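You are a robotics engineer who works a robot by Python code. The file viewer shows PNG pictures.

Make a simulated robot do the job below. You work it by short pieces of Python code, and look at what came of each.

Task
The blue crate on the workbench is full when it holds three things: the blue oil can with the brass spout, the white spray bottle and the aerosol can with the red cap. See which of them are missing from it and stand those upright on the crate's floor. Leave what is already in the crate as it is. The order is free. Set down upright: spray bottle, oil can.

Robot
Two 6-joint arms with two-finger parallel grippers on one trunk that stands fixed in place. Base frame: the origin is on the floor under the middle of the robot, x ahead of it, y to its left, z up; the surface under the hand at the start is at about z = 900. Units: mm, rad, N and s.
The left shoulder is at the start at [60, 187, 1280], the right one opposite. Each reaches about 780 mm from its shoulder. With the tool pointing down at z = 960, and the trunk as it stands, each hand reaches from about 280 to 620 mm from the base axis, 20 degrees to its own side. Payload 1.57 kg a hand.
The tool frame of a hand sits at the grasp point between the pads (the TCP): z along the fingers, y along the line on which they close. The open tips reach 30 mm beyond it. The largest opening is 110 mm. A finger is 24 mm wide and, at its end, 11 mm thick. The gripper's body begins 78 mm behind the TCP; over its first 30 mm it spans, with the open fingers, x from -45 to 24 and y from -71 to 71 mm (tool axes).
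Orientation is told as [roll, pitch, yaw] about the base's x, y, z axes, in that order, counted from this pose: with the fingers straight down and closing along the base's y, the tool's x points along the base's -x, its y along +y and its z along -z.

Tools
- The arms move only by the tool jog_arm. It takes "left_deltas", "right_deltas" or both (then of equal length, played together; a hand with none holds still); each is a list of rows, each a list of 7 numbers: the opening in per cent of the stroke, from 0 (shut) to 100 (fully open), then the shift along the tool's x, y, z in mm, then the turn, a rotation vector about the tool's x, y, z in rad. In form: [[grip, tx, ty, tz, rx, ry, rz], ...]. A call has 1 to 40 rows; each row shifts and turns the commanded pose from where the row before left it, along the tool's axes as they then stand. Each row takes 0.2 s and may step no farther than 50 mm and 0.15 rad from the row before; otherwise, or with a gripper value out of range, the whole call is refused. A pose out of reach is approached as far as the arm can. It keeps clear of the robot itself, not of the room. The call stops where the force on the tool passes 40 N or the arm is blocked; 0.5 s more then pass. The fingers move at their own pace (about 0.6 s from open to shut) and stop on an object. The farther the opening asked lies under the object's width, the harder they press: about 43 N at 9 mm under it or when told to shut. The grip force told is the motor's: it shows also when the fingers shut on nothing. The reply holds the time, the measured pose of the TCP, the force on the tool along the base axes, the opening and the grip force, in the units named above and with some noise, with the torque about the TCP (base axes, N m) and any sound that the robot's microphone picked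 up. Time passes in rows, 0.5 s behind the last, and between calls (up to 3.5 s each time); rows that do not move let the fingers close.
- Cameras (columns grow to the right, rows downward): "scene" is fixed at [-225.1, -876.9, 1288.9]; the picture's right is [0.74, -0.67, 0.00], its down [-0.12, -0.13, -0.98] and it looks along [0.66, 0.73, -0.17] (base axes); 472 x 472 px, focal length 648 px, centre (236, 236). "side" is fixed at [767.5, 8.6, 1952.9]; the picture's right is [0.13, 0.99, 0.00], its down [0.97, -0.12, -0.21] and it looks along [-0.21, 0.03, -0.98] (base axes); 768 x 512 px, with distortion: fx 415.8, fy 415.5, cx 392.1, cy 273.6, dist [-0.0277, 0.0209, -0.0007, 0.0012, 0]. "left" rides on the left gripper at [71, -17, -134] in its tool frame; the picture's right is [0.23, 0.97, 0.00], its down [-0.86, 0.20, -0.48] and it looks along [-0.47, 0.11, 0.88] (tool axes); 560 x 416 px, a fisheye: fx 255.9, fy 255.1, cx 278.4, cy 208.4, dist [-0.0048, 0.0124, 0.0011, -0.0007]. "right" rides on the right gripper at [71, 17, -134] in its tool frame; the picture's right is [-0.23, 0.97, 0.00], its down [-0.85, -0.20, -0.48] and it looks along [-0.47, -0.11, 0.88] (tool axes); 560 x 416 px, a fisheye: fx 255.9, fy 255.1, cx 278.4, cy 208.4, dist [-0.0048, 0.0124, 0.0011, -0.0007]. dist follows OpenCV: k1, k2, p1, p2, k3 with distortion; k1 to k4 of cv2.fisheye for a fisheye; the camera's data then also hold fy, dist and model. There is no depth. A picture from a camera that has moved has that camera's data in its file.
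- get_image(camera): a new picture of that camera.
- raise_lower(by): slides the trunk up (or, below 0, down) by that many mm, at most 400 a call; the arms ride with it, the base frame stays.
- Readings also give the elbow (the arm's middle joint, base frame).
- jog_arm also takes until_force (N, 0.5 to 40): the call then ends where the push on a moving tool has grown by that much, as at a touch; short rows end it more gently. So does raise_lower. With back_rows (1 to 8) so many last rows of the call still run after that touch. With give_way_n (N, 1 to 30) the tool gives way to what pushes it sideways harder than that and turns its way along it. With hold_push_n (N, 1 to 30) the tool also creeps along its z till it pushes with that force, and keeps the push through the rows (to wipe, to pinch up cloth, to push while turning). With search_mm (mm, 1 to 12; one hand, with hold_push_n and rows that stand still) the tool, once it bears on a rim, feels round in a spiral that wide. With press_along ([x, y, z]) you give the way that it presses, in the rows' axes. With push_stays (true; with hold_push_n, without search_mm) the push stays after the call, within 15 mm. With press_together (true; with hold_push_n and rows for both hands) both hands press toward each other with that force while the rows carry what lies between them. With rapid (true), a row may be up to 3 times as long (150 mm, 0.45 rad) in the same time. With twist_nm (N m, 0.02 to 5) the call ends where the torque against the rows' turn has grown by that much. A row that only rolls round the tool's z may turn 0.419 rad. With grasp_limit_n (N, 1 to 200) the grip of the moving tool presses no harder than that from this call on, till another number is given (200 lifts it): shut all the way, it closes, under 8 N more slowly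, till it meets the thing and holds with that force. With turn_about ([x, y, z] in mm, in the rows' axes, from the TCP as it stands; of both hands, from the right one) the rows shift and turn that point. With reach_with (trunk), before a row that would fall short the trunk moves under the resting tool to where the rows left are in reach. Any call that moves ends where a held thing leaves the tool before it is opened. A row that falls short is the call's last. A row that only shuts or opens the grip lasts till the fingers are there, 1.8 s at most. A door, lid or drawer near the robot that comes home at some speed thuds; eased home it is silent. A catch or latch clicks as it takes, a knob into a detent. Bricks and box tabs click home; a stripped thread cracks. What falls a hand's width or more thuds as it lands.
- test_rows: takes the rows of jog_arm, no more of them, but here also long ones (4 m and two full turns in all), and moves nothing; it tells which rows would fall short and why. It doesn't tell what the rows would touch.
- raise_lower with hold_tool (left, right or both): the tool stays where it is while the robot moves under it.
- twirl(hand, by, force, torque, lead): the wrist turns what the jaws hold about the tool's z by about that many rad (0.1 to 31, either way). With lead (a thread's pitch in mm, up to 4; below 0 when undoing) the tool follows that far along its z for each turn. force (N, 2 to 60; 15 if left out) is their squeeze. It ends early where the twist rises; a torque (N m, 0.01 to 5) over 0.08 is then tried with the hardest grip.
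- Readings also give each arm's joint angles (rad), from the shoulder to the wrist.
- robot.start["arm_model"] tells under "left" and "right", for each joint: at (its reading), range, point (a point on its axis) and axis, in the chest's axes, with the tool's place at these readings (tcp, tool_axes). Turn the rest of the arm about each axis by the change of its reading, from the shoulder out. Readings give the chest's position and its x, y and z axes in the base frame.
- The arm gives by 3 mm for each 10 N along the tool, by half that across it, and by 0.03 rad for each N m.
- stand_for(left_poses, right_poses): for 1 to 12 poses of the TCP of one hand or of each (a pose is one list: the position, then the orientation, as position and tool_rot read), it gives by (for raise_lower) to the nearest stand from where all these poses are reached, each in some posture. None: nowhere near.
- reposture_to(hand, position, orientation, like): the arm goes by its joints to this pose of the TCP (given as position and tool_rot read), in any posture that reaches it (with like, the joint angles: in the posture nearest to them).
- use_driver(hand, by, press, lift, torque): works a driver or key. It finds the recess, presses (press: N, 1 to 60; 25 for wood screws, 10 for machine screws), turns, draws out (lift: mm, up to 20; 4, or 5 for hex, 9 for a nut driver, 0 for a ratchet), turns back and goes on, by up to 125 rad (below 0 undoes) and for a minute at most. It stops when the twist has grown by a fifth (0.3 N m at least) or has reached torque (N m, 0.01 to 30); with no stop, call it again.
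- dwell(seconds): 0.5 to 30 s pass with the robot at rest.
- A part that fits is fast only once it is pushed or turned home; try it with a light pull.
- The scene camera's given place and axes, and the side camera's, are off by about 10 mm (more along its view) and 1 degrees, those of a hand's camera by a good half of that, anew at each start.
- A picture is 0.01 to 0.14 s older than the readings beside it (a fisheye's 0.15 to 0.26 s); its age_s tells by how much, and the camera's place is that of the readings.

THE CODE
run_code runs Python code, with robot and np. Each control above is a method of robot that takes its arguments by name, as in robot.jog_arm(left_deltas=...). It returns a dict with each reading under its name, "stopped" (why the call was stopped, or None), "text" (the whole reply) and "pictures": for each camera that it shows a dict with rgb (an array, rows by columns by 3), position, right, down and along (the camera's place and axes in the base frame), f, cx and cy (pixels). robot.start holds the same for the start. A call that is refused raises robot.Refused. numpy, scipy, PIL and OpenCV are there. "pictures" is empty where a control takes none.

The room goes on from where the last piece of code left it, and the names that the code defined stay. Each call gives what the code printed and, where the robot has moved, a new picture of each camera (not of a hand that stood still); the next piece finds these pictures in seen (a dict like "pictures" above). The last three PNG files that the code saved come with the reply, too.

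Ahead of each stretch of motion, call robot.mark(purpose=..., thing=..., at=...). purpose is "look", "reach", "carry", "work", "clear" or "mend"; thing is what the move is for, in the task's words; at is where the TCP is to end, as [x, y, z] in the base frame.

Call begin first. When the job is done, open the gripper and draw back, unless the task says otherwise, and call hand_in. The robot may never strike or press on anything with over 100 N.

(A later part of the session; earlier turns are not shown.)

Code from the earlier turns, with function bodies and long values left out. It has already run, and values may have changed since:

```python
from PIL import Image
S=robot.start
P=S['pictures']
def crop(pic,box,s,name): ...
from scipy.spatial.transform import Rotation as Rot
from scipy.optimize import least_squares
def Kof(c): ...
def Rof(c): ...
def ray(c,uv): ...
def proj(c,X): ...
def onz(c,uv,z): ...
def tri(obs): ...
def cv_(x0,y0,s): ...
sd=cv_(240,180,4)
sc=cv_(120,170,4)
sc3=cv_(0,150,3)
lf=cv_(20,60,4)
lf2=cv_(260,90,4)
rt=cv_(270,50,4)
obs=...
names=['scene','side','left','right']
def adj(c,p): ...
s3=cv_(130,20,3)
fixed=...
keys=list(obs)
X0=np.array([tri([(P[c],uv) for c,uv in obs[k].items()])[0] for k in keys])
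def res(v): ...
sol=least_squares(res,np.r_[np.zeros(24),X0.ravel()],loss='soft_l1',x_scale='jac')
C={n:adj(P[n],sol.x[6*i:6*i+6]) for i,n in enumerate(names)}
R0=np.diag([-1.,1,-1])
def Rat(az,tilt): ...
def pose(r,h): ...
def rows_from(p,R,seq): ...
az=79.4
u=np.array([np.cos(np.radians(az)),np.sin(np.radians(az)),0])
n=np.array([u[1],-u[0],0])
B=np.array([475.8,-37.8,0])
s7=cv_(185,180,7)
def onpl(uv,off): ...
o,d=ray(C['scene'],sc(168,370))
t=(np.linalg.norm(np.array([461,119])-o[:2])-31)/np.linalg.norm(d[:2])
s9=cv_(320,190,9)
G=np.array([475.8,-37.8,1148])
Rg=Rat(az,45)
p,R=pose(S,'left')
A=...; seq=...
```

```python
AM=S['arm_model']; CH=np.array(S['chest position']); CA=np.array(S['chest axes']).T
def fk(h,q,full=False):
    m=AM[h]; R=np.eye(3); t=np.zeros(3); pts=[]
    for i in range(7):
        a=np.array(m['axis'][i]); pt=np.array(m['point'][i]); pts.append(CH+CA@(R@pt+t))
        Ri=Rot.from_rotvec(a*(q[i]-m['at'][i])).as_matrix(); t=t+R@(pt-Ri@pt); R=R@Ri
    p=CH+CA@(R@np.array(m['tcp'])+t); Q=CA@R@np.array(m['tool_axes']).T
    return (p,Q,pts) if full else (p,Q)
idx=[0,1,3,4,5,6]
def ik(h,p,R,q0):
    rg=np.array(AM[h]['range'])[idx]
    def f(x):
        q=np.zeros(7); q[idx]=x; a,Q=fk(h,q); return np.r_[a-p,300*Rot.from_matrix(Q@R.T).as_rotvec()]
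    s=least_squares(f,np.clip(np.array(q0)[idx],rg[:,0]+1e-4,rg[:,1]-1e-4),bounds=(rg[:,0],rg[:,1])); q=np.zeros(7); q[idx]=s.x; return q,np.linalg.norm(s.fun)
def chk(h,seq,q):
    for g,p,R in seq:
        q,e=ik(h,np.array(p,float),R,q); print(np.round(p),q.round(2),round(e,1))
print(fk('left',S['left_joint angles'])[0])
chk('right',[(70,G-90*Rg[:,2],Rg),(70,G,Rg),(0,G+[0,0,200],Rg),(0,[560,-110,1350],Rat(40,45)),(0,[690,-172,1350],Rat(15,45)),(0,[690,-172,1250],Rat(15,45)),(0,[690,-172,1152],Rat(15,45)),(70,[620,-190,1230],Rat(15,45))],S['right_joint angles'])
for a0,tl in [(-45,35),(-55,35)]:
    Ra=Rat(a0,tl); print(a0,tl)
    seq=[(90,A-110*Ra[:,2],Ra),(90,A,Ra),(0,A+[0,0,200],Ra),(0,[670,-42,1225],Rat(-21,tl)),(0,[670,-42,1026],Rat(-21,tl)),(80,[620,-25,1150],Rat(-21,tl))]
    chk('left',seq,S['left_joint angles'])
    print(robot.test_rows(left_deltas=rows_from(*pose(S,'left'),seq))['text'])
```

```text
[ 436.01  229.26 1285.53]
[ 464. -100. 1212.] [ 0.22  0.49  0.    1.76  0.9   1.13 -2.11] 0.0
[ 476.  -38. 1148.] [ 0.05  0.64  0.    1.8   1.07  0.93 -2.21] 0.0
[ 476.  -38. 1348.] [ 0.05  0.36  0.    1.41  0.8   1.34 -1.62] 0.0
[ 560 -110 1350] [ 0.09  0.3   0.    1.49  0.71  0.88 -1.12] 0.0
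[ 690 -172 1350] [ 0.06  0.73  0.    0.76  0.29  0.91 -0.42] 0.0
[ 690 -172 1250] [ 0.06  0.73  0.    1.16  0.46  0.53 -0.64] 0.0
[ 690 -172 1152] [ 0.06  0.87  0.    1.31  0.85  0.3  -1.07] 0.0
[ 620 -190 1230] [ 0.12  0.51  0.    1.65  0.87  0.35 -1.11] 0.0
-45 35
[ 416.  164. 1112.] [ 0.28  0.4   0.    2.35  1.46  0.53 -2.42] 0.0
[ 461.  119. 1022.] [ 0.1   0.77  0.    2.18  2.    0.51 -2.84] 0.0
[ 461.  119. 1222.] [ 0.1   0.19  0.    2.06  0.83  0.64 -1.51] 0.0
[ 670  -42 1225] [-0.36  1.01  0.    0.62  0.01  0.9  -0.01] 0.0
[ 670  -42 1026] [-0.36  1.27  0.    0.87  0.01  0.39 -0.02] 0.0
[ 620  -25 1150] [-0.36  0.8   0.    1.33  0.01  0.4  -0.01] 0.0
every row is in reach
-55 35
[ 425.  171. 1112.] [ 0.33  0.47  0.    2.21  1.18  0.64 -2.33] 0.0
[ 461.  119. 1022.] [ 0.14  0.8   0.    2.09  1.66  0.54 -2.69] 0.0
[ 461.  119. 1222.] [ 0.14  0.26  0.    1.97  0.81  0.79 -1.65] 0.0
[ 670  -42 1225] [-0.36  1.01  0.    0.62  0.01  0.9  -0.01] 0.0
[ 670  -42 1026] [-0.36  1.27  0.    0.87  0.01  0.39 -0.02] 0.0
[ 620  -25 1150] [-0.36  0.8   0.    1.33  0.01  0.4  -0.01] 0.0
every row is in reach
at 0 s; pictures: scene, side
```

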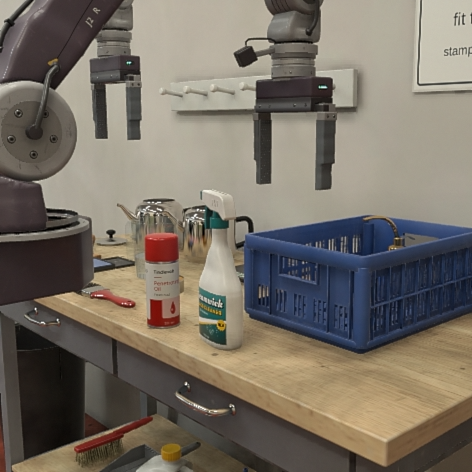

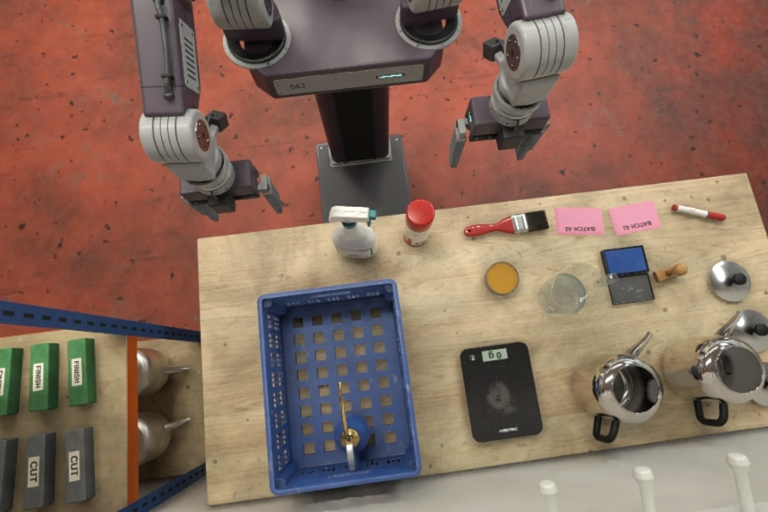

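```python
from scipy.interpolate import BSpline
def path(ctrl,n,g0,g1=None,ease=True):
    """smooth curve on control points (x,y,z,az,tilt); n rows"""
    c=np.array(ctrl,float); k=min(2,len(c)-1)
    t=np.r_[[0]*k,np.linspace(0,1,len(c)-k+1),[1]*k]; sp=BSpline(t,c,k)
    uu=np.linspace(0,1,600); W=sp(uu); L=np.r_[0,np.cumsum(np.linalg.norm(np.diff(W,axis=0)*[1,1,1,4,4],axis=1))]
    s=(np.arange(n)+.5)/n; v=np.minimum(1,np.minimum(s,1-s)/0.25+0.1) if ease else np.ones(n); s=np.cumsum(v)/v.sum()
    W=sp(np.interp(s*L[-1],L,uu)); g1=g0 if g1 is None else g1
    return [(g0+(g1-g0)*a,w[:3],Rat(w[3],w[4])) for a,w in zip(s,W)]
last=S
def show(r,h):
    p,R=pose(r,h); z=R[:,2]; y=R[:,1]
    print('stopped',r['stopped'],'| p',p,'az',round(np.degrees(np.arctan2(-y[0],y[1])),1),'tilt',round(np.degrees(np.arccos(-z[2])),1),'roll',round(np.degrees(np.arcsin(y[2])),1),'F',r[h+'_contact_force'],'T',r[h+'_ft_torque'],'w',r[h+'_gripper_width'],'gf',r[h+'_grip_force'],'q',r[h+'_joint angles'],'chest',r['chest position'])
    ex=[l for l in r['text'].split('\n') if not l.startswith(('left_','right_','chest','trunk','clock'))]
    if ex: print(ex)
def go(h,seq,frm=None,**kw):
    global last
    rows=rows_from(*(frm or pose(last,h)),seq); a=np.array(rows)
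    print('max step',np.linalg.norm(a[:,1:4],axis=1).max().round(1),np.linalg.norm(a[:,4:],axis=1).max().round(3))
    last=robot.jog_arm(**{h+'_deltas':rows},**kw); show(last,h); return last
G=np.array([475.8,-37.8,1153]); pre=G-85*Rg[:,2]
p,_=pose(last,'right')
robot.mark(purpose='reach',thing='white spray bottle',at=G.tolist())
go('right',path([[*p,0,0],[461,-150,1240,65,37],[*pre,az,45]],16,100,66));
```

```text
max step 12.9 0.128
stopped None | p [ 463.9  -96.9 1212.8] az 79.3 tilt 44.7 roll -0.2 F [-0.1, -0.5, -0.2] T [-0.04, 0.05, 0.01] w 73.2 gf 0.2 q [0.208, 0.48, 0.0, 1.772, 0.899, 1.119, -2.103] chest [2.2, 0.5, 1280.2]
["right joints allow a turn about the tool's z of: [5.061, -0.873]"]
at 4 s; pictures: scene, right, side
```

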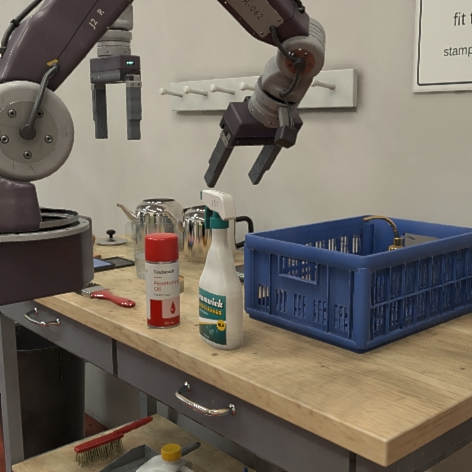

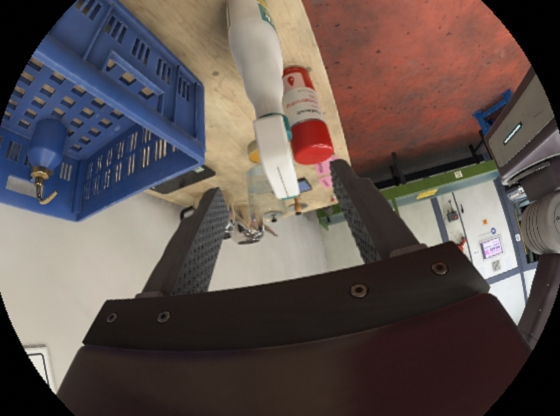

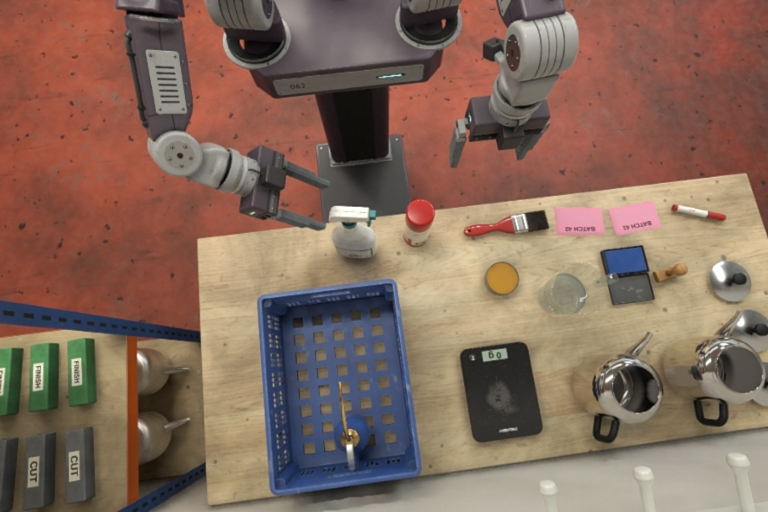

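```python
from PIL import ImageDraw
def corr(name,pic):
    if name in('scene','side'): d=dict(C[name]); d['rgb']=pic['rgb']; return d
    Ra_=Rof(P[name]); dR=Ra_.T@Rof(C[name]); dp=Ra_.T@(C[name]['position']-P[name]['position'])
    d=dict(pic); R=Rof(pic); d['position']=pic['position']+R@dp; d['right'],d['down'],d['along']=(R@dR).T; return d
def over(c,box,s,name,sets):
    im=Image.fromarray(c['rgb']).crop(box); im=im.resize((im.width*s,im.height*s),Image.BICUBIC); D=ImageDraw.Draw(im)
    for cc,col,X in sets:
        q=(proj(cc,X)+.5-box[:2])*s
        if len(q)>1: D.line([tuple(a) for a in q],fill=col)
        if len(q)<10:
            for a in q: D.ellipse([a[0]-2,a[1]-2,a[0]+2,a[1]+2],fill=col)
    im.save(name)
p,R=pose(last,'right'); w=last['right_gripper_width']/2
Z=np.array([0,0,1.])
line=[B+u*45+Z*1170,B-u*23+Z*1168,B-u*36+Z*1128]
tips=[[p+R@[x,sg*w,30] for x in(-12,12)] for sg in(-1,1)]
c0=seen['right']; c1=corr('right',c0)
over(c0,(180,70,380,250),5,'a.png',[(c0,'red',line),(c1,'lime',line)]+[(c0,'red',t) for t in tips]+[(c1,'lime',t) for t in tips])
c2=corr('side',seen['side']); over(c2,(260,150,400,270),7,'b.png',[(c2,'lime',line)]+[(c2,'lime',t) for t in tips])
c2=corr('scene',seen['scene']); over(c2,(180,130,300,250),7,'c.png',[(c2,'lime',line)]+[(c2,'lime',t) for t in tips])
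pre_pic=dict(seen)
```

```text
at 4 s; pictures: a.png, b.png, c.png
```

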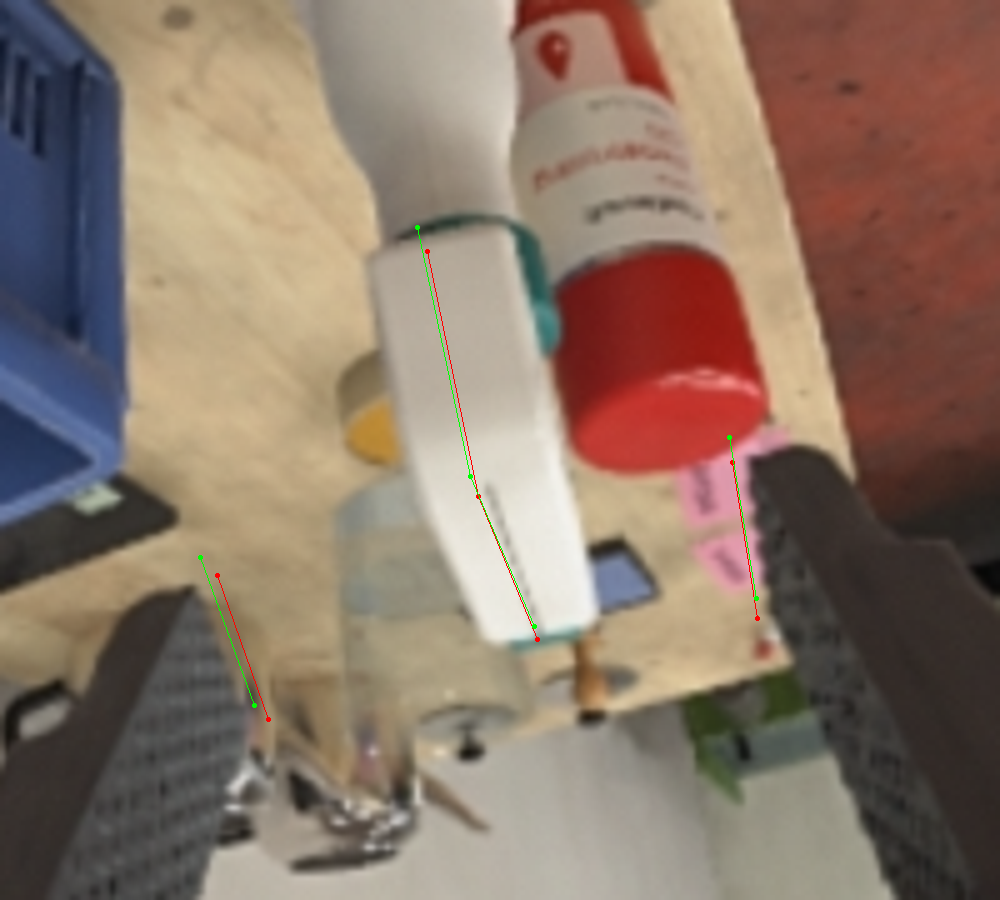

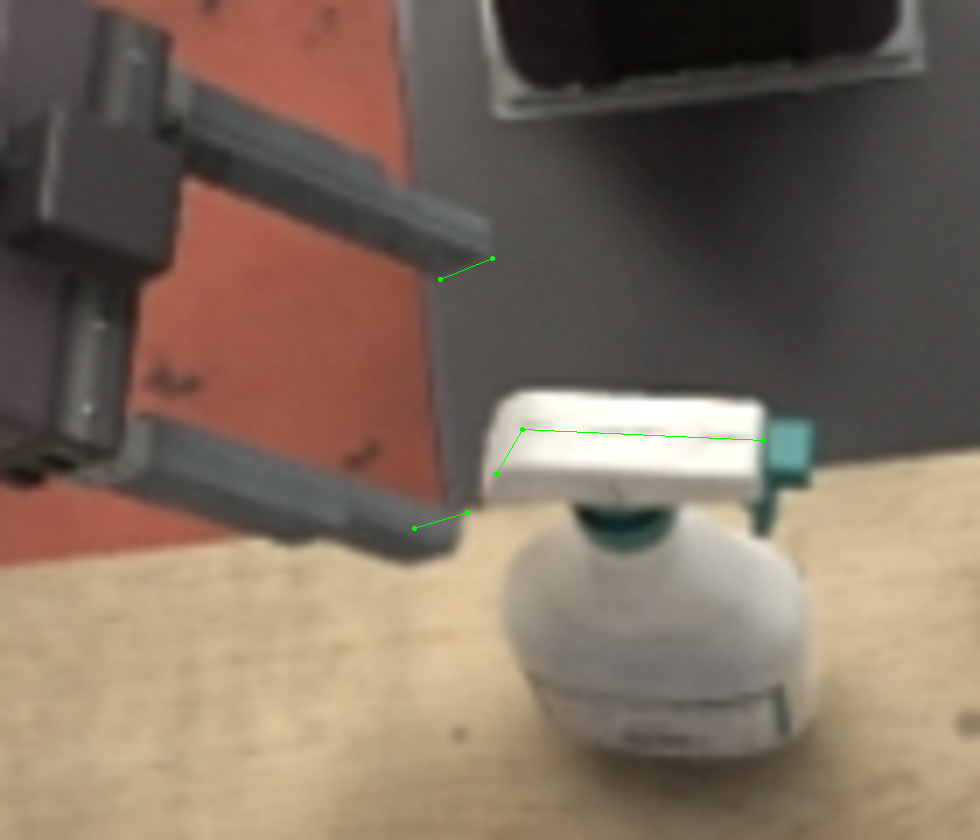

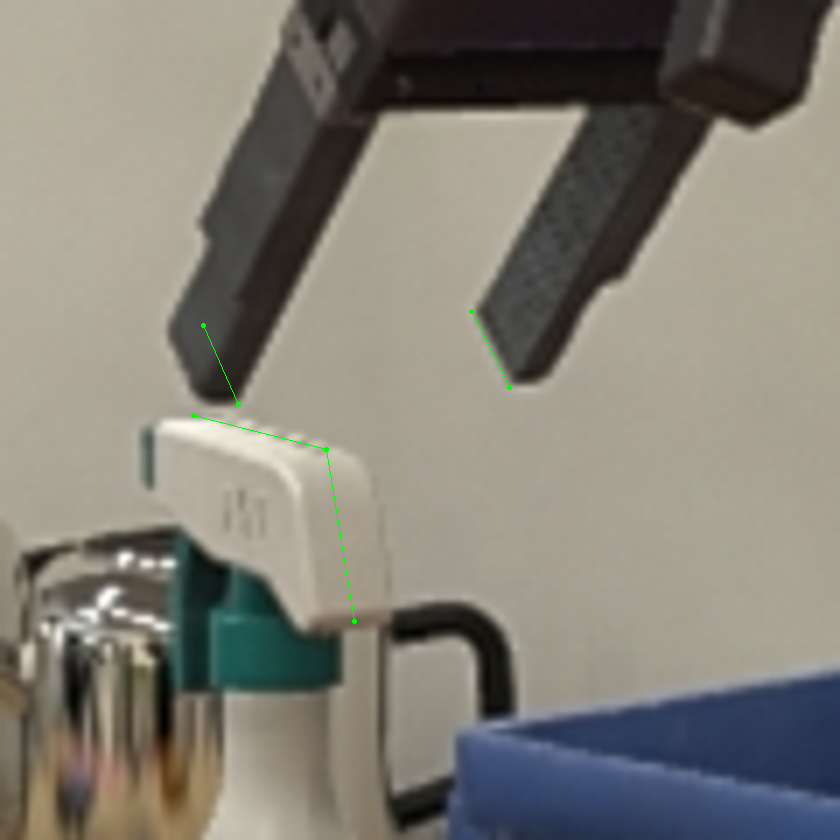

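```python
G=np.array([475.2,-37.5,1152.5])
seq=path([[*pre,az,45],[*G,az,45]],7,66,55)+[(0,G,Rg),(0,G,Rg)]
go('right',seq,frm=(pre,Rg));
```

```text
max step 15.0 0.0
stopped None | p [ 474.5  -36.5 1153.8] az 79.3 tilt 45.1 roll -0.1 F [0.8, 1.7, 2.7] T [-0.1, -0.01, 0.0] w 23.6 gf 42.8 q [0.051, 0.614, 0.0, 1.82, 1.072, 0.927, -2.21] chest [2.6, 1.0, 1279.8]
["right joints allow a turn about the tool's z of: [5.236, -0.698]"]
at 7 s; pictures: scene, right, side
```

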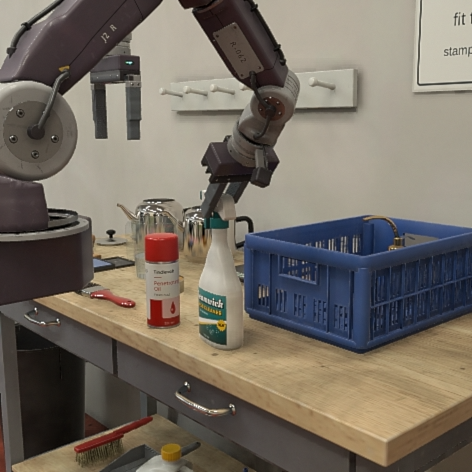

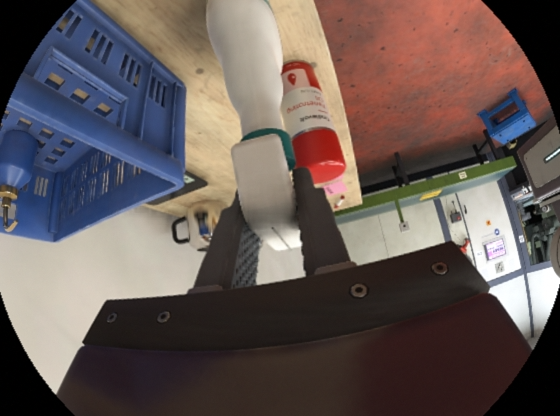

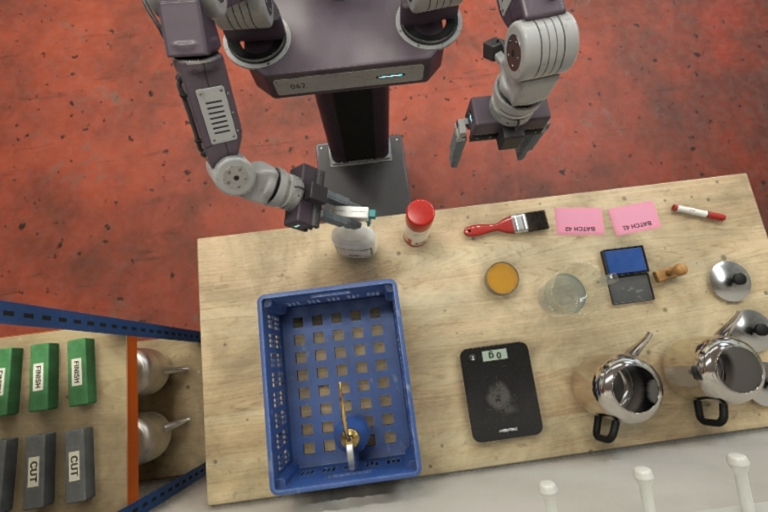

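```python
grasp_pic=dict(seen)
T1=np.array([695,-170,1157.])
robot.mark(purpose='carry',thing='white spray bottle',at=T1.tolist())
L1=[500,-54,1352,70,45]
go('right',path([[*G,az,45],[475.2,-37.5,1310,az,45],L1],14,0),frm=(G,Rg));
```

```text
max step 18.8 0.029
stopped None | p [ 498.1  -53.3 1352.1] az 70.0 tilt 44.9 roll -0.1 F [-0.2, -0.4, -6.8] T [0.04, 0.02, 0.0] w 23.6 gf 43.6 q [0.073, 0.333, 0.0, 1.428, 0.801, 1.239, -1.513] chest [3.1, 0.6, 1280.4]
["right joints allow a turn about the tool's z of: [4.363, -1.396]"]
at 10 s; pictures: scene, right, side
```

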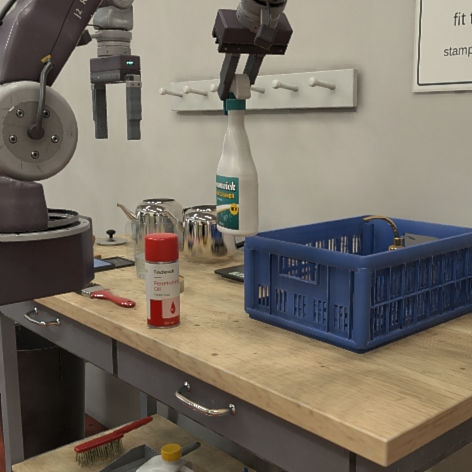

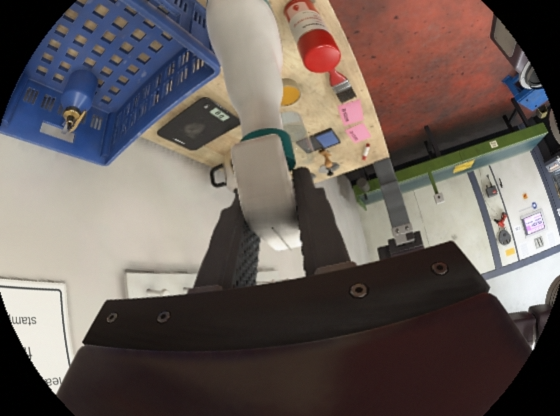

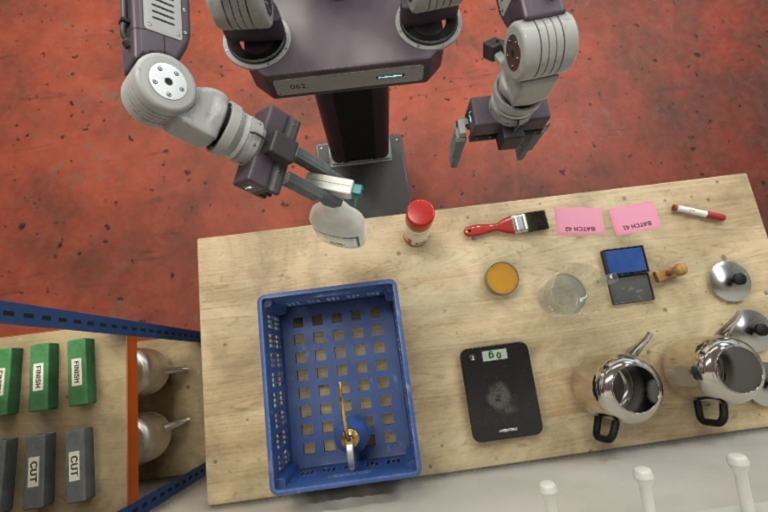

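```python
H1=[695,-170,1172,8,45]
seq=path([L1,[600,-115,1366,36,45],[695,-170,1366,8,45],[695,-170,1310,8,45],H1],26,0)
print(np.array([s[1] for s in seq])[8:20].round())
t=robot.test_rows(right_deltas=rows_from(np.array(L1[:3]),Rat(70,45),seq))['text']; print(t)
if t.startswith('every'): go('right',seq,frm=(np.array(L1[:3]),Rat(70,45)))
```

```text
[[ 589. -108. 1363.]
 [ 603. -116. 1364.]
 [ 617. -125. 1365.]
 [ 632. -133. 1366.]
 [ 647. -142. 1366.]
 [ 662. -151. 1365.]
 [ 677. -159. 1362.]
 [ 691. -167. 1352.]
 [ 695. -170. 1330.]
 [ 695. -170. 1305.]
 [ 695. -170. 1280.]
 [ 695. -170. 1256.]]
every row is in reach
max step 24.8 0.081
stopped None | p [ 694.1 -170.3 1172. ] az 7.8 tilt 45.0 roll -0.3 F [-0.7, -0.6, -8.4] T [0.02, -0.01, -0.01] w 23.6 gf 43.4 q [0.012, 0.808, 0.0, 1.328, 0.438, 0.244, -0.536] chest [3.7, -0.1, 1280.3]
["right joints allow a turn about the tool's z of: [3.491, -2.443]"]
at 17 s; pictures: scene, right, side
```

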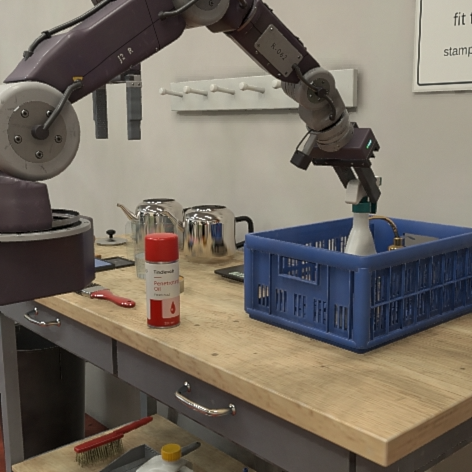

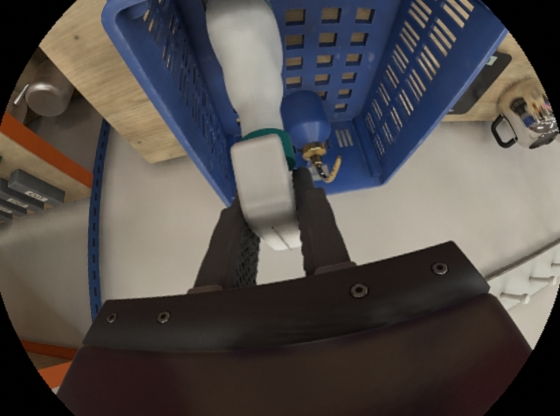

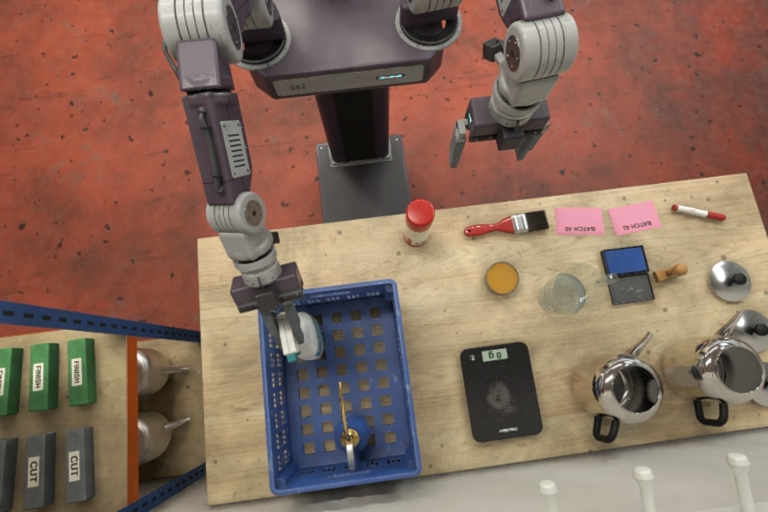

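```python
Rp=Rat(8,45); h=np.array(H1[:3],float)
dz=np.cumsum([4,4,2,2,2,2,2,2,2,2])
go('right',[(0,h-[0,0,d],Rp) for d in dz],frm=(h,Rp),until_force=5);
```

```text
max step 4.0 0.0
stopped stopped in row 5 (right hand): the force on the tool changed by as much as was asked; the commanded pose now lies on the row's line, as far along as the tool got | p [ 693.8 -170.1 1164.4] az 7.9 tilt 44.7 roll -0.2 F [-0.7, 0.1, -5.4] T [-0.01, 0.08, 0.0] w 23.6 gf 42.7 q [0.012, 0.824, 0.0, 1.33, 0.466, 0.234, -0.564] chest [1.7, -0.3, 1280.6]
["right joints allow a turn about the tool's z of: [3.665, -2.443]", "stopped in row 5 (right hand): the force on the tool changed by as much as was asked; the commanded pose now lies on the row's line, as far along as the tool got"]
at 18 s; pictures: scene, right, side
```

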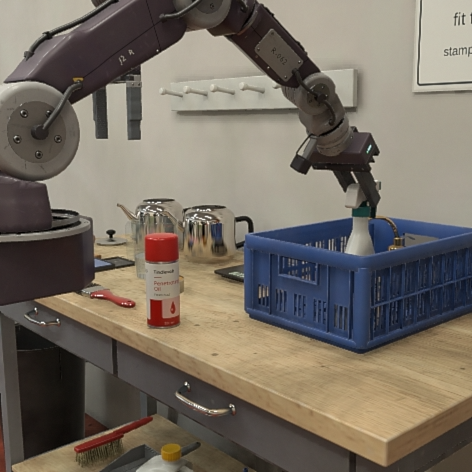

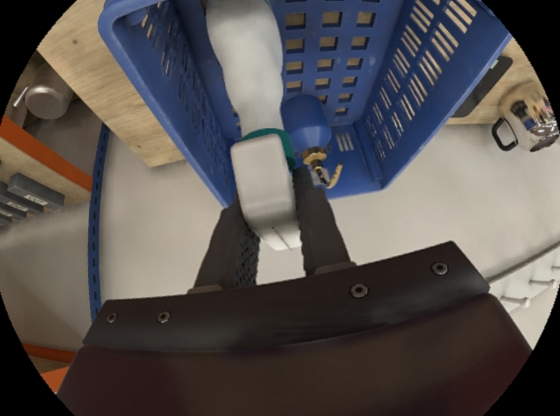

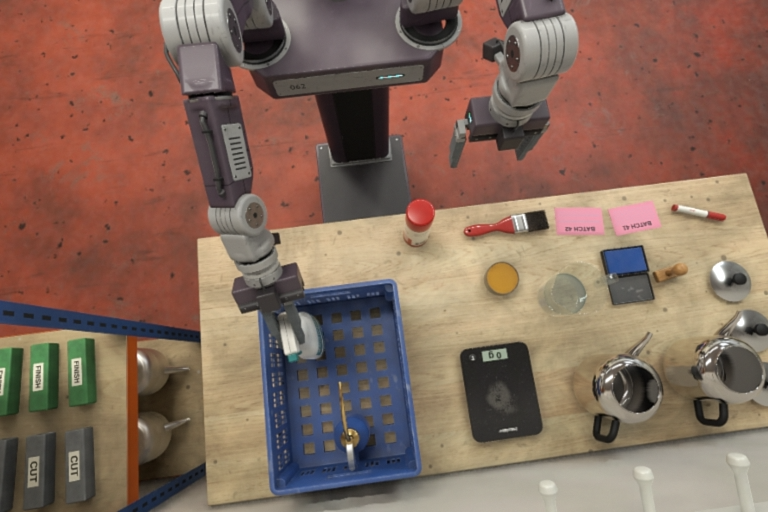

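```python
h=pose(last,'right')[0]
go('right',[(0,h-[0,0,d],Rp) for d in (0.7,1.4,2.1,2.8,3.5,4.2)],frm=(h,Rp),until_force=6);
```

```text
max step 0.7 0.0
stopped stopped in row 5 (right hand): the force on the tool changed by as much as was asked; the commanded pose now lies on the row's line, as far along as the tool got | p [ 693.1 -169.7 1164.9] az 7.8 tilt 45.1 roll -0.3 F [1.5, 0.6, -5.7] T [-0.04, -0.12, 0.01] w 23.6 gf 43.9 q [0.01, 0.824, 0.0, 1.335, 0.471, 0.223, -0.569] chest [2.0, -0.3, 1280.6]
["right joints allow a turn about the tool's z of: [3.665, -2.443]", "stopped in row 5 (right hand): the force on the tool changed by as much as was asked; the commanded pose now lies on the row's line, as far along as the tool got"]
at 20 s; pictures: scene, side
```

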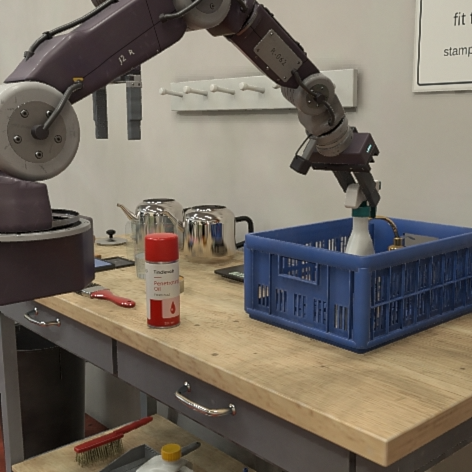

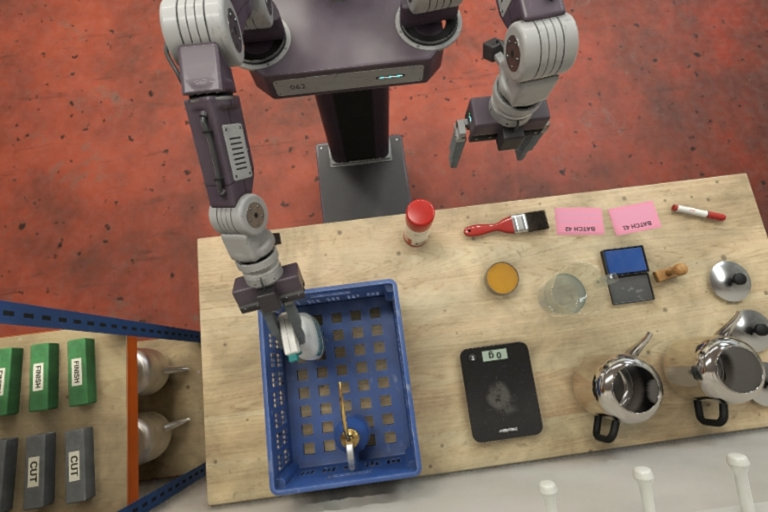

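```python
h=pose(last,'right')[0]
park=[590,-215,1275,8,45]
robot.mark(purpose='clear',thing='white spray bottle',at=park[:3])
h1=h-[0,0,1]
seq=[(24,h1,Rp),(36,h1,Rp),(56,h1,Rp)]+path([[*h1,8,45],[*(h1-110*Rp[:,2]),8,45],park],9,56,80)
go('right',seq,frm=(h,Rp));
```

```text
max step 22.3 0.0
stopped None | p [ 589.6 -215.7 1274.5] az 7.8 tilt 45.1 roll -0.1 F [0.2, 0.0, 0.1] T [-0.01, 0.01, 0.0] w 86.7 gf 0.0 q [0.143, 0.333, 0.0, 1.74, 0.59, 0.356, -0.763] chest [1.8, 1.1, 1279.0]
["right joints allow a turn about the tool's z of: [3.665, -2.269]"]
at 24 s; pictures: scene, right, side
```

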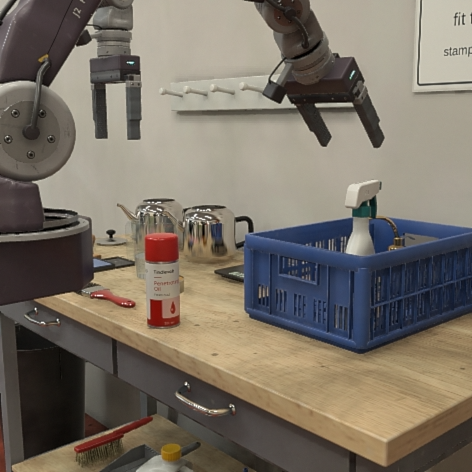

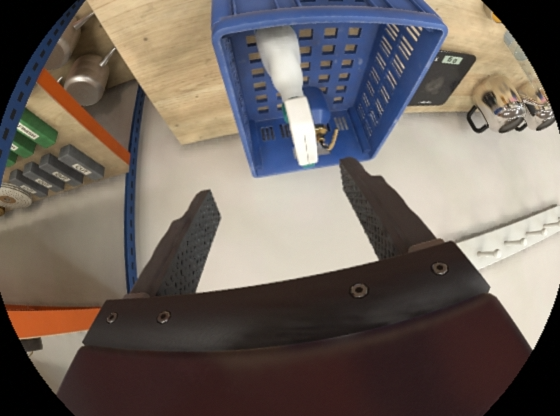

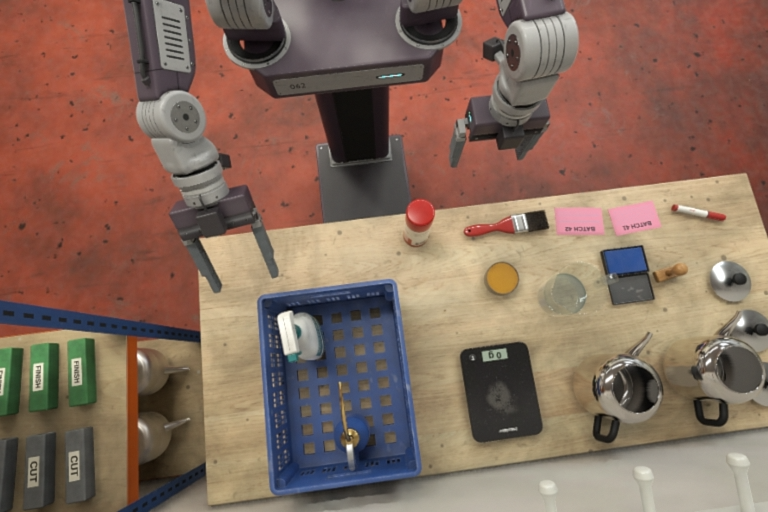

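```python
print(tri([(C['side'],s9(905,198)),(C['left'],lf(706,298)),(C['right'],rt(972,232)),(C['scene'],sc(166,262)),(corr('right',pre_pic['right']),cv_(180,70,5)(664,420))]))
A=np.array([461.5,119.5,1028.]); pl,Rl=pose(last,'left')
for a0 in(-9.7,-30,-50):
    pa=A-45*Rat(a0,35)[:,2]+[0,0,60]
    seq=path([[*pl,0,0],[*(pa+[-10,5,70]),a0,30],[*pa,a0,35]],8,100)+path([[*pa,a0,35],[*A,a0,35]],4,100)+path([[*A,a0,35],[*A[:2],1190,a0,35],[540,60,1230,(a0-21)/2,35],[662,-42,1230,-21,35],[680,-48,1120,-21,35],[680,-48,1039,-21,35]],16,0)
    print(a0,robot.test_rows(left_deltas=rows_from(pl,Rl,seq))['text']); chk('left',seq[1::2],last['left_joint angles'])
def box(x,y,z): return np.array(np.meshgrid(np.linspace(*x,9),np.linspace(*y,21),np.linspace(*z,25))).reshape(3,-1).T
def clear(p,R,w):
    parts={'f+':box((-12,12),(w/2,w/2+16),(-78,30)),'f-':box((-12,12),(-w/2-16,-w/2),(-78,30)),'body':box((-45,24),(-71,71),(-130,-78)),'cam':box((60,95),(-37,3),(-165,-127))}
    o={}
    for k,X in parts.items():
        W=p+X@R.T; d=[]
        for lo,hi in [((602,-250,900),(615,44,1072)),((602,31,900),(998,44,1072))]:
            d.append(np.linalg.norm(np.maximum(0,np.maximum(lo-W,W-hi)),axis=1).min())
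        o[k]=round(float(min(d)),1)
    return o
print(clear(np.array([680,-48,1039]),Rat(-21,35),85))
```

```text
(array([ 461.5,  119.6, 1074.5]), [0.9, 1.2, 0.8, 0.5, 0.8])
-9.7 every row is in reach
[ 435.  203. 1261.] [ 0.05  0.22  0.    1.68  0.01  1.11 -0.09] 0.0
[ 432.  165. 1218.] [-0.05  0.11  0.    2.06  0.03  0.63 -0.08] 0.0
[ 432.  134. 1165.] [-0.14  0.16  0.    2.35  0.09  0.1  -0.1 ] 0.0
[ 436.  124. 1125.] [-0.17  0.3   0.    2.46 -0.   -0.22  0.  ] 0.0
[ 449.  122. 1076.] [-0.17  0.51  0.    2.42 -0.   -0.4   0.  ] 0.0
[ 462.  120. 1028.] [-0.17  0.71  0.    2.34 -0.   -0.52  0.  ] 0.0
[ 462.  119. 1060.] [-0.17  0.59  0.    2.36 -0.   -0.42  0.  ] 0.0
[ 468.  115. 1137.] [-0.18  0.33  0.    2.31  0.   -0.11 -0.  ] 0.0
[ 503.   88. 1211.] [-0.22  0.25  0.    2.04 -0.    0.25  0.  ] 0.0
[ 571.   34. 1229.] [-0.29  0.47  0.    1.61 -0.    0.45  0.  ] 0.0
[ 640.  -23. 1222.] [-0.35  0.79  0.    1.06 -0.    0.68  0.  ] 0.0
[ 675.  -46. 1148.] [-0.36  1.08  0.    0.78  0.    0.67 -0.  ] 0.0
[ 680.  -48. 1071.] [-0.36  1.23  0.    0.76  0.    0.53 -0.01] 0.0
[ 680.  -48. 1039.] [-0.36  1.31  0.    0.73  0.    0.49 -0.01] 0.0
-30 every row is in reach
[ 436.  206. 1262.] [ 0.06  0.23  0.    1.67  0.03  1.13 -0.2 ] 0.0
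[ 434.  172. 1221.] [ 0.03  0.13  0.    2.02  0.17  0.69 -0.46] 0.0
[ 435.  143. 1168.] [ 0.04  0.19  0.    2.29  0.9   0.32 -1.33] 0.0
[ 439.  132. 1125.] [ 0.05  0.33  0.    2.39  1.89  0.34 -2.4 ] 0.0
[ 450.  126. 1076.] [ 0.03  0.53  0.    2.35  2.29  0.41 -2.8 ] 0.0
[ 462.  120. 1028.] [ 0.    0.73  0.    2.28  2.49  0.5  -3.  ] 0.3
[ 462.  119. 1060.] [ 0.    0.61  0.    2.3   2.37  0.43 -2.86] 0.0
[ 468.  115. 1136.] [-0.02  0.36  0.    2.26  1.66  0.28 -2.09] 0.0
[ 503.   88. 1211.] [-0.11  0.27  0.    2.01  0.64  0.36 -0.92] 0.0
[ 571.   33. 1229.] [-0.25  0.47  0.    1.6   0.23  0.47 -0.35] 0.0
[ 640.  -23. 1222.] [-0.34  0.79  0.    1.05  0.04  0.68 -0.06] 0.0
[ 675.  -46. 1148.] [-0.36  1.08  0.    0.78  0.    0.67 -0.  ] 0.0
[ 680.  -48. 1071.] [-0.36  1.23  0.    0.76  0.    0.53 -0.01] 0.0
[ 680.  -48. 1039.] [-0.36  1.31  0.    0.73  0.    0.49 -0.01] 0.0
-50 every row is in reach
[ 437.  209. 1264.] [ 0.08  0.24  0.    1.64  0.03  1.15 -0.28] 0.0
[ 437.  179. 1224.] [ 0.09  0.17  0.    1.95  0.25  0.78 -0.75] 0.0
[ 440.  151. 1172.] [ 0.16  0.26  0.    2.15  0.81  0.57 -1.6 ] 0.0
[ 445.  139. 1125.] [ 0.19  0.43  0.    2.2   1.26  0.56 -2.19] 0.0
[ 453.  129. 1076.] [ 0.16  0.59  0.    2.19  1.54  0.51 -2.48] 0.0
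[ 462.  120. 1028.] [ 0.12  0.77  0.    2.14  1.8   0.52 -2.73] 0.0
[ 462.  119. 1061.] [ 0.12  0.66  0.    2.15  1.63  0.5  -2.54] 0.0
[ 469.  114. 1140.] [ 0.1   0.42  0.    2.12  1.19  0.53 -1.99] 0.0
[ 504.   87. 1212.] [-0.02  0.32  0.    1.92  0.79  0.56 -1.32] 0.0
[ 569.   35. 1229.] [-0.2   0.48  0.    1.59  0.42  0.53 -0.67] 0.0
[ 637.  -20. 1224.] [-0.32  0.77  0.    1.09  0.09  0.68 -0.15] 0.0
[ 674.  -46. 1151.] [-0.36  1.07  0.    0.78  0.    0.68 -0.  ] 0.0
[ 680.  -48. 1072.] [-0.36  1.23  0.    0.77  0.    0.53 -0.01] 0.0
[ 680.  -48. 1039.] [-0.36  1.31  0.    0.73  0.    0.49 -0.01] 0.0
{'f+': 10.6, 'f-': 7.6, 'body': 17.1, 'cam': 50.5}
at 24 s; pictures: scene, side
```

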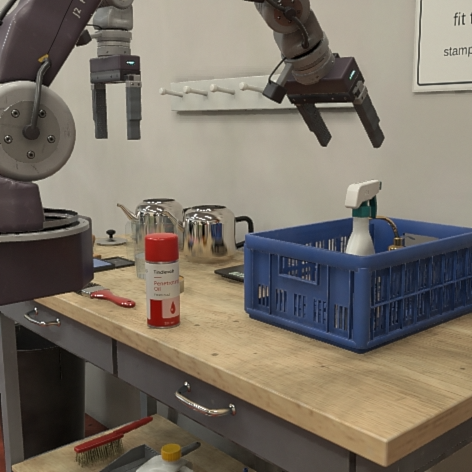

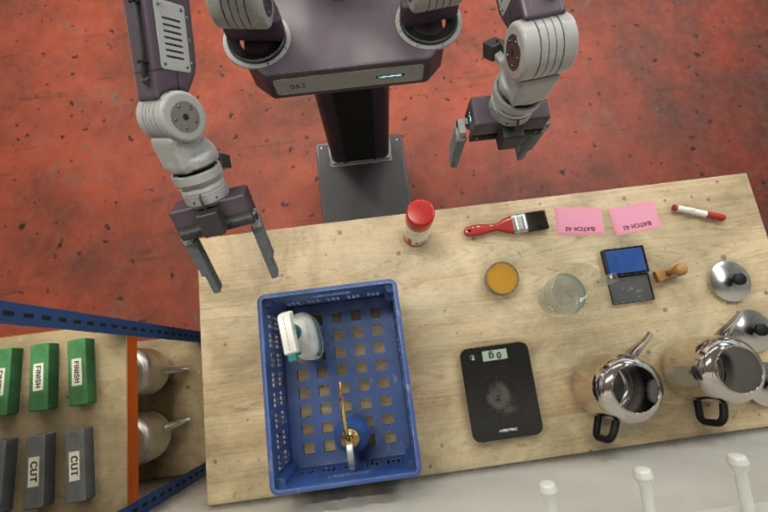

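```python
for t_,a_ in [((684,-48),-12),((686,-50),-16),((688,-52),-21),((682,-46),-8)]:
    print(t_,a_,clear(np.array([*t_,1039]),Rat(a_,35),82),ik('left',np.array([*t_,1039]),Rat(a_,35),[-.36,1.3,0,.7,0,.5,0]))
SH=np.array([60.7,187.9])
def radial(p): return np.degrees(np.arctan2(p[1]-SH[1],p[0]-SH[0]))
a0=radial(A); Ra=Rat(a0,35); pa=A-45*Ra[:,2]+[0,0,45]
mid=A-50*Ra[:,2]+[0,0,150]
seq=path([[*pl,0,0],[*mid,a0,26],[*(pa+[0,0,40]),a0,33],[*pa,a0,35]],13,100)
chk('left',seq[5:],last['left_joint angles'])
t=robot.test_rows(left_deltas=rows_from(pl,Rl,seq))['text']; print(t)
if t.startswith('every'):
    robot.mark(purpose='reach',thing='aerosol can with the red cap',at=A.tolist())
    go('left',seq)
```

```text
(684, -48) -12 {'f+': 15.2, 'f-': 16.7, 'body': 17.1, 'cam': 51.8} (array([-0.401,  1.353,  0.   ,  0.636, -0.208,  0.56 ,  0.335]), np.float64(3.5764634542484015e-12))
(686, -50) -16 {'f+': 15.6, 'f-': 15.8, 'body': 17.1, 'cam': 48.9} (array([-0.385,  1.364,  0.   ,  0.613, -0.115,  0.56 ,  0.184]), np.float64(3.2681088463696564e-13))
(688, -52) -21 {'f+': 15.9, 'f-': 14.6, 'body': 17.1, 'cam': 45.4} (array([-0.365,  1.383,  0.   ,  0.571,  0.002,  0.577, -0.003]), np.float64(1.4964248643779999e-12))
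(682, -46) -8 {'f+': 15.2, 'f-': 17.8, 'body': 17.1, 'cam': 54.5} (array([-0.417,  1.35 ,  0.   ,  0.643, -0.293,  0.576,  0.477]), np.float64(3.2679548587780587e-13))
[ 435.  154. 1230.] [-0.08  0.11  0.    2.01  0.02  0.69 -0.05] 0.0
[ 434.  140. 1216.] [-0.12  0.09  0.    2.12  0.02  0.53 -0.03] 0.0
[ 434.  128. 1200.] [-0.16  0.1   0.    2.22  0.01  0.35 -0.01] 0.0
[ 435.  124. 1177.] [-0.17  0.13  0.    2.31  0.    0.17 -0.  ] 0.0
[ 436.  124. 1153.] [-0.17  0.2   0.    2.38 -0.03 -0.01  0.03] 0.0
[ 436.  124. 1131.] [-0.17  0.27  0.    2.43 -0.   -0.16  0.  ] 0.0
[ 436.  124. 1116.] [-0.17  0.33  0.    2.46 -0.   -0.25  0.  ] 0.0
[ 436.  124. 1110.] [-0.17  0.35  0.    2.47 -0.   -0.29  0.  ] 0.0
every row is in reach
max step 24.7 0.076
stopped None | p [ 435.4  125.8 1111. ] az -9.6 tilt 35.0 roll 0.0 F [0.3, 0.6, 0.4] T [-0.01, 0.02, 0.03] w 109.9 gf 0.0 q [-0.161, 0.344, 0.0, 2.471, -0.009, -0.286, 0.003] chest [1.6, 0.8, 1279.0]
["left joints allow a turn about the tool's z of: [2.967, -2.967]"]
at 27 s; pictures: scene, left, side
```

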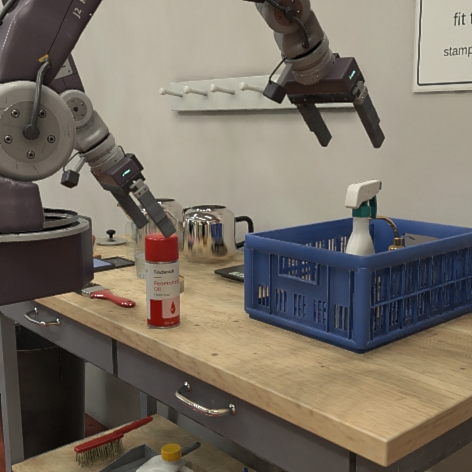

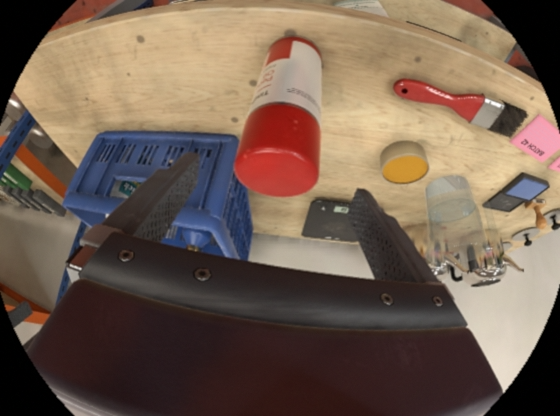

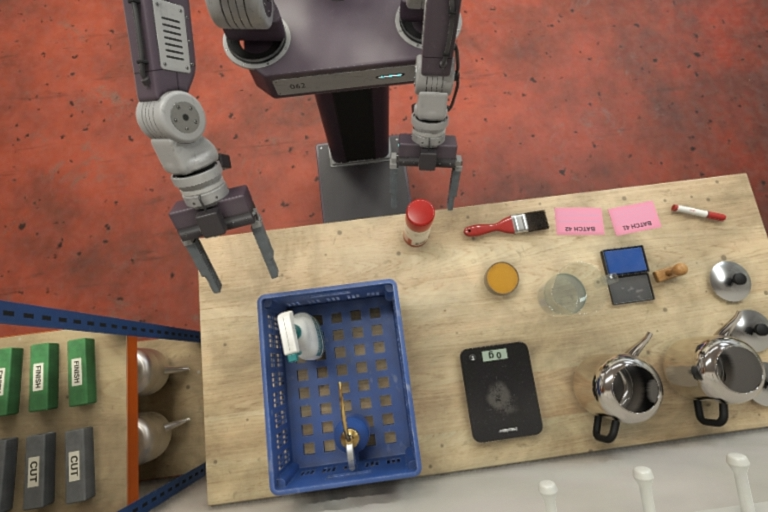

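```python
th=np.linspace(0,2*np.pi,50)
def circ(c,r,z): return np.c_[c[0]+r*np.cos(th),c[1]+r*np.sin(th),np.full(50,z)]
p,R=pose(last,'left'); w=last['left_gripper_width']/2
tips=[[p+R@[x,sg*w,30] for x in(-12,12)] for sg in(-1,1)]
c0=seen['left']; c1=corr('left',c0)
sets=[circ(A,32,z) for z in(1072,1029,902)]+tips
over(c0,(160,20,390,240),5,'a.png',[(c0,'cyan',s) for s in sets]+[(c1,'lime',s) for s in sets])
```

```text
at 27 s; pictures: a.png
```

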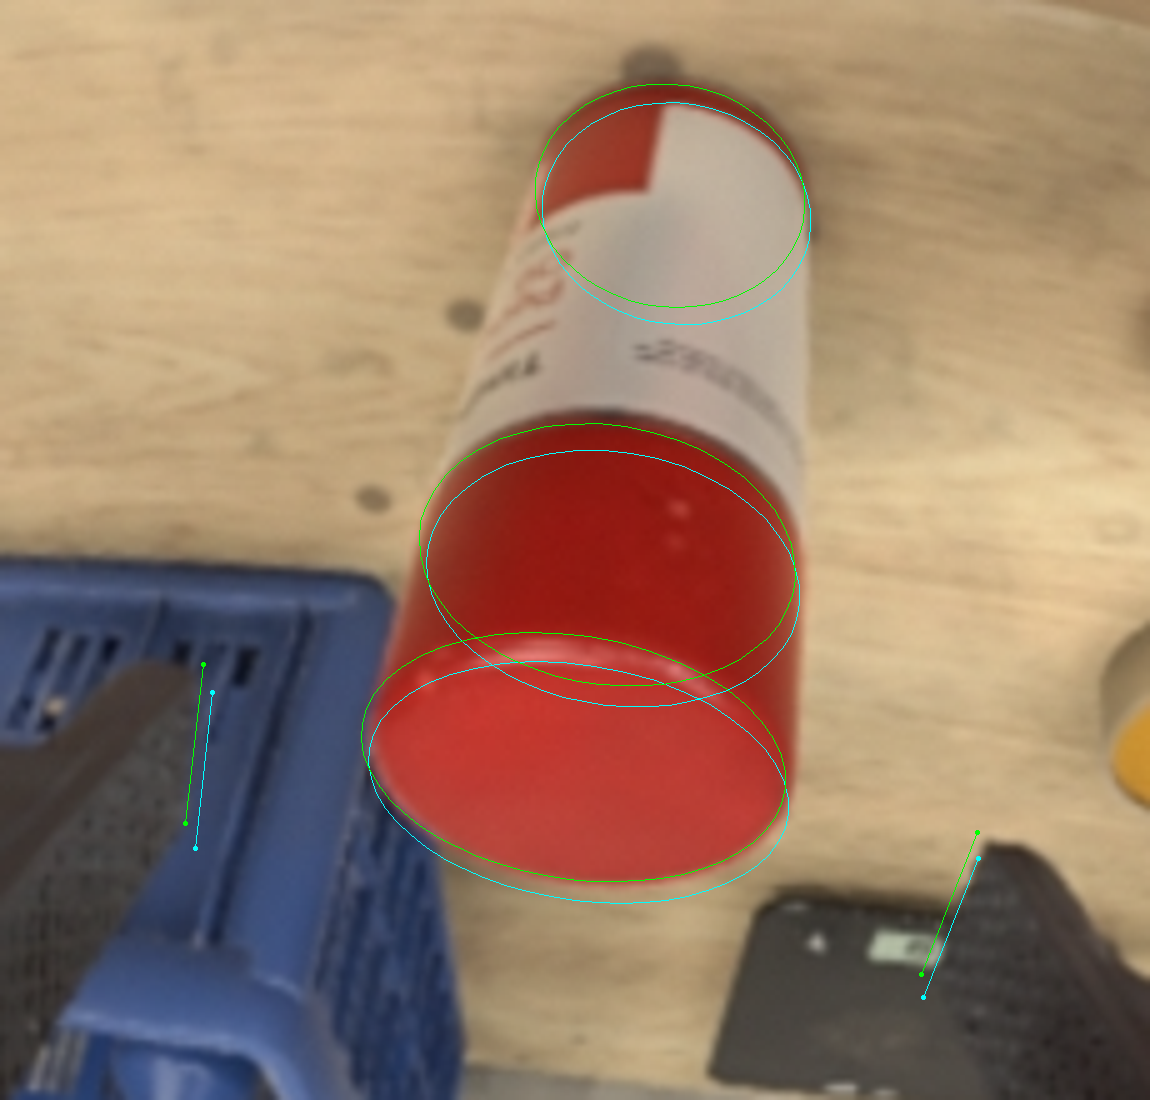

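```python
A=np.array([461.5,120,1025.])
seq=path([[*p,a0,35],[*(A-40*Ra[:,2]),a0,35],[*A,a0,35]],7,100,88)+[(0,A,Ra),(0,A,Ra)]
go('left',seq,frm=(p,Ra));
```

```text
max step 16.0 0.0
stopped None | p [ 461.   118.6 1024.8] az -9.6 tilt 35.1 roll -0.3 F [0.7, 1.6, 3.2] T [0.01, 0.04, 0.0] w 65.3 gf 42.5 q [-0.168, 0.719, 0.0, 2.344, -0.007, -0.532, 0.009] chest [1.8, 0.9, 1279.0]
["left joints allow a turn about the tool's z of: [2.967, -2.967]"]
at 30 s; pictures: scene, left, side
```

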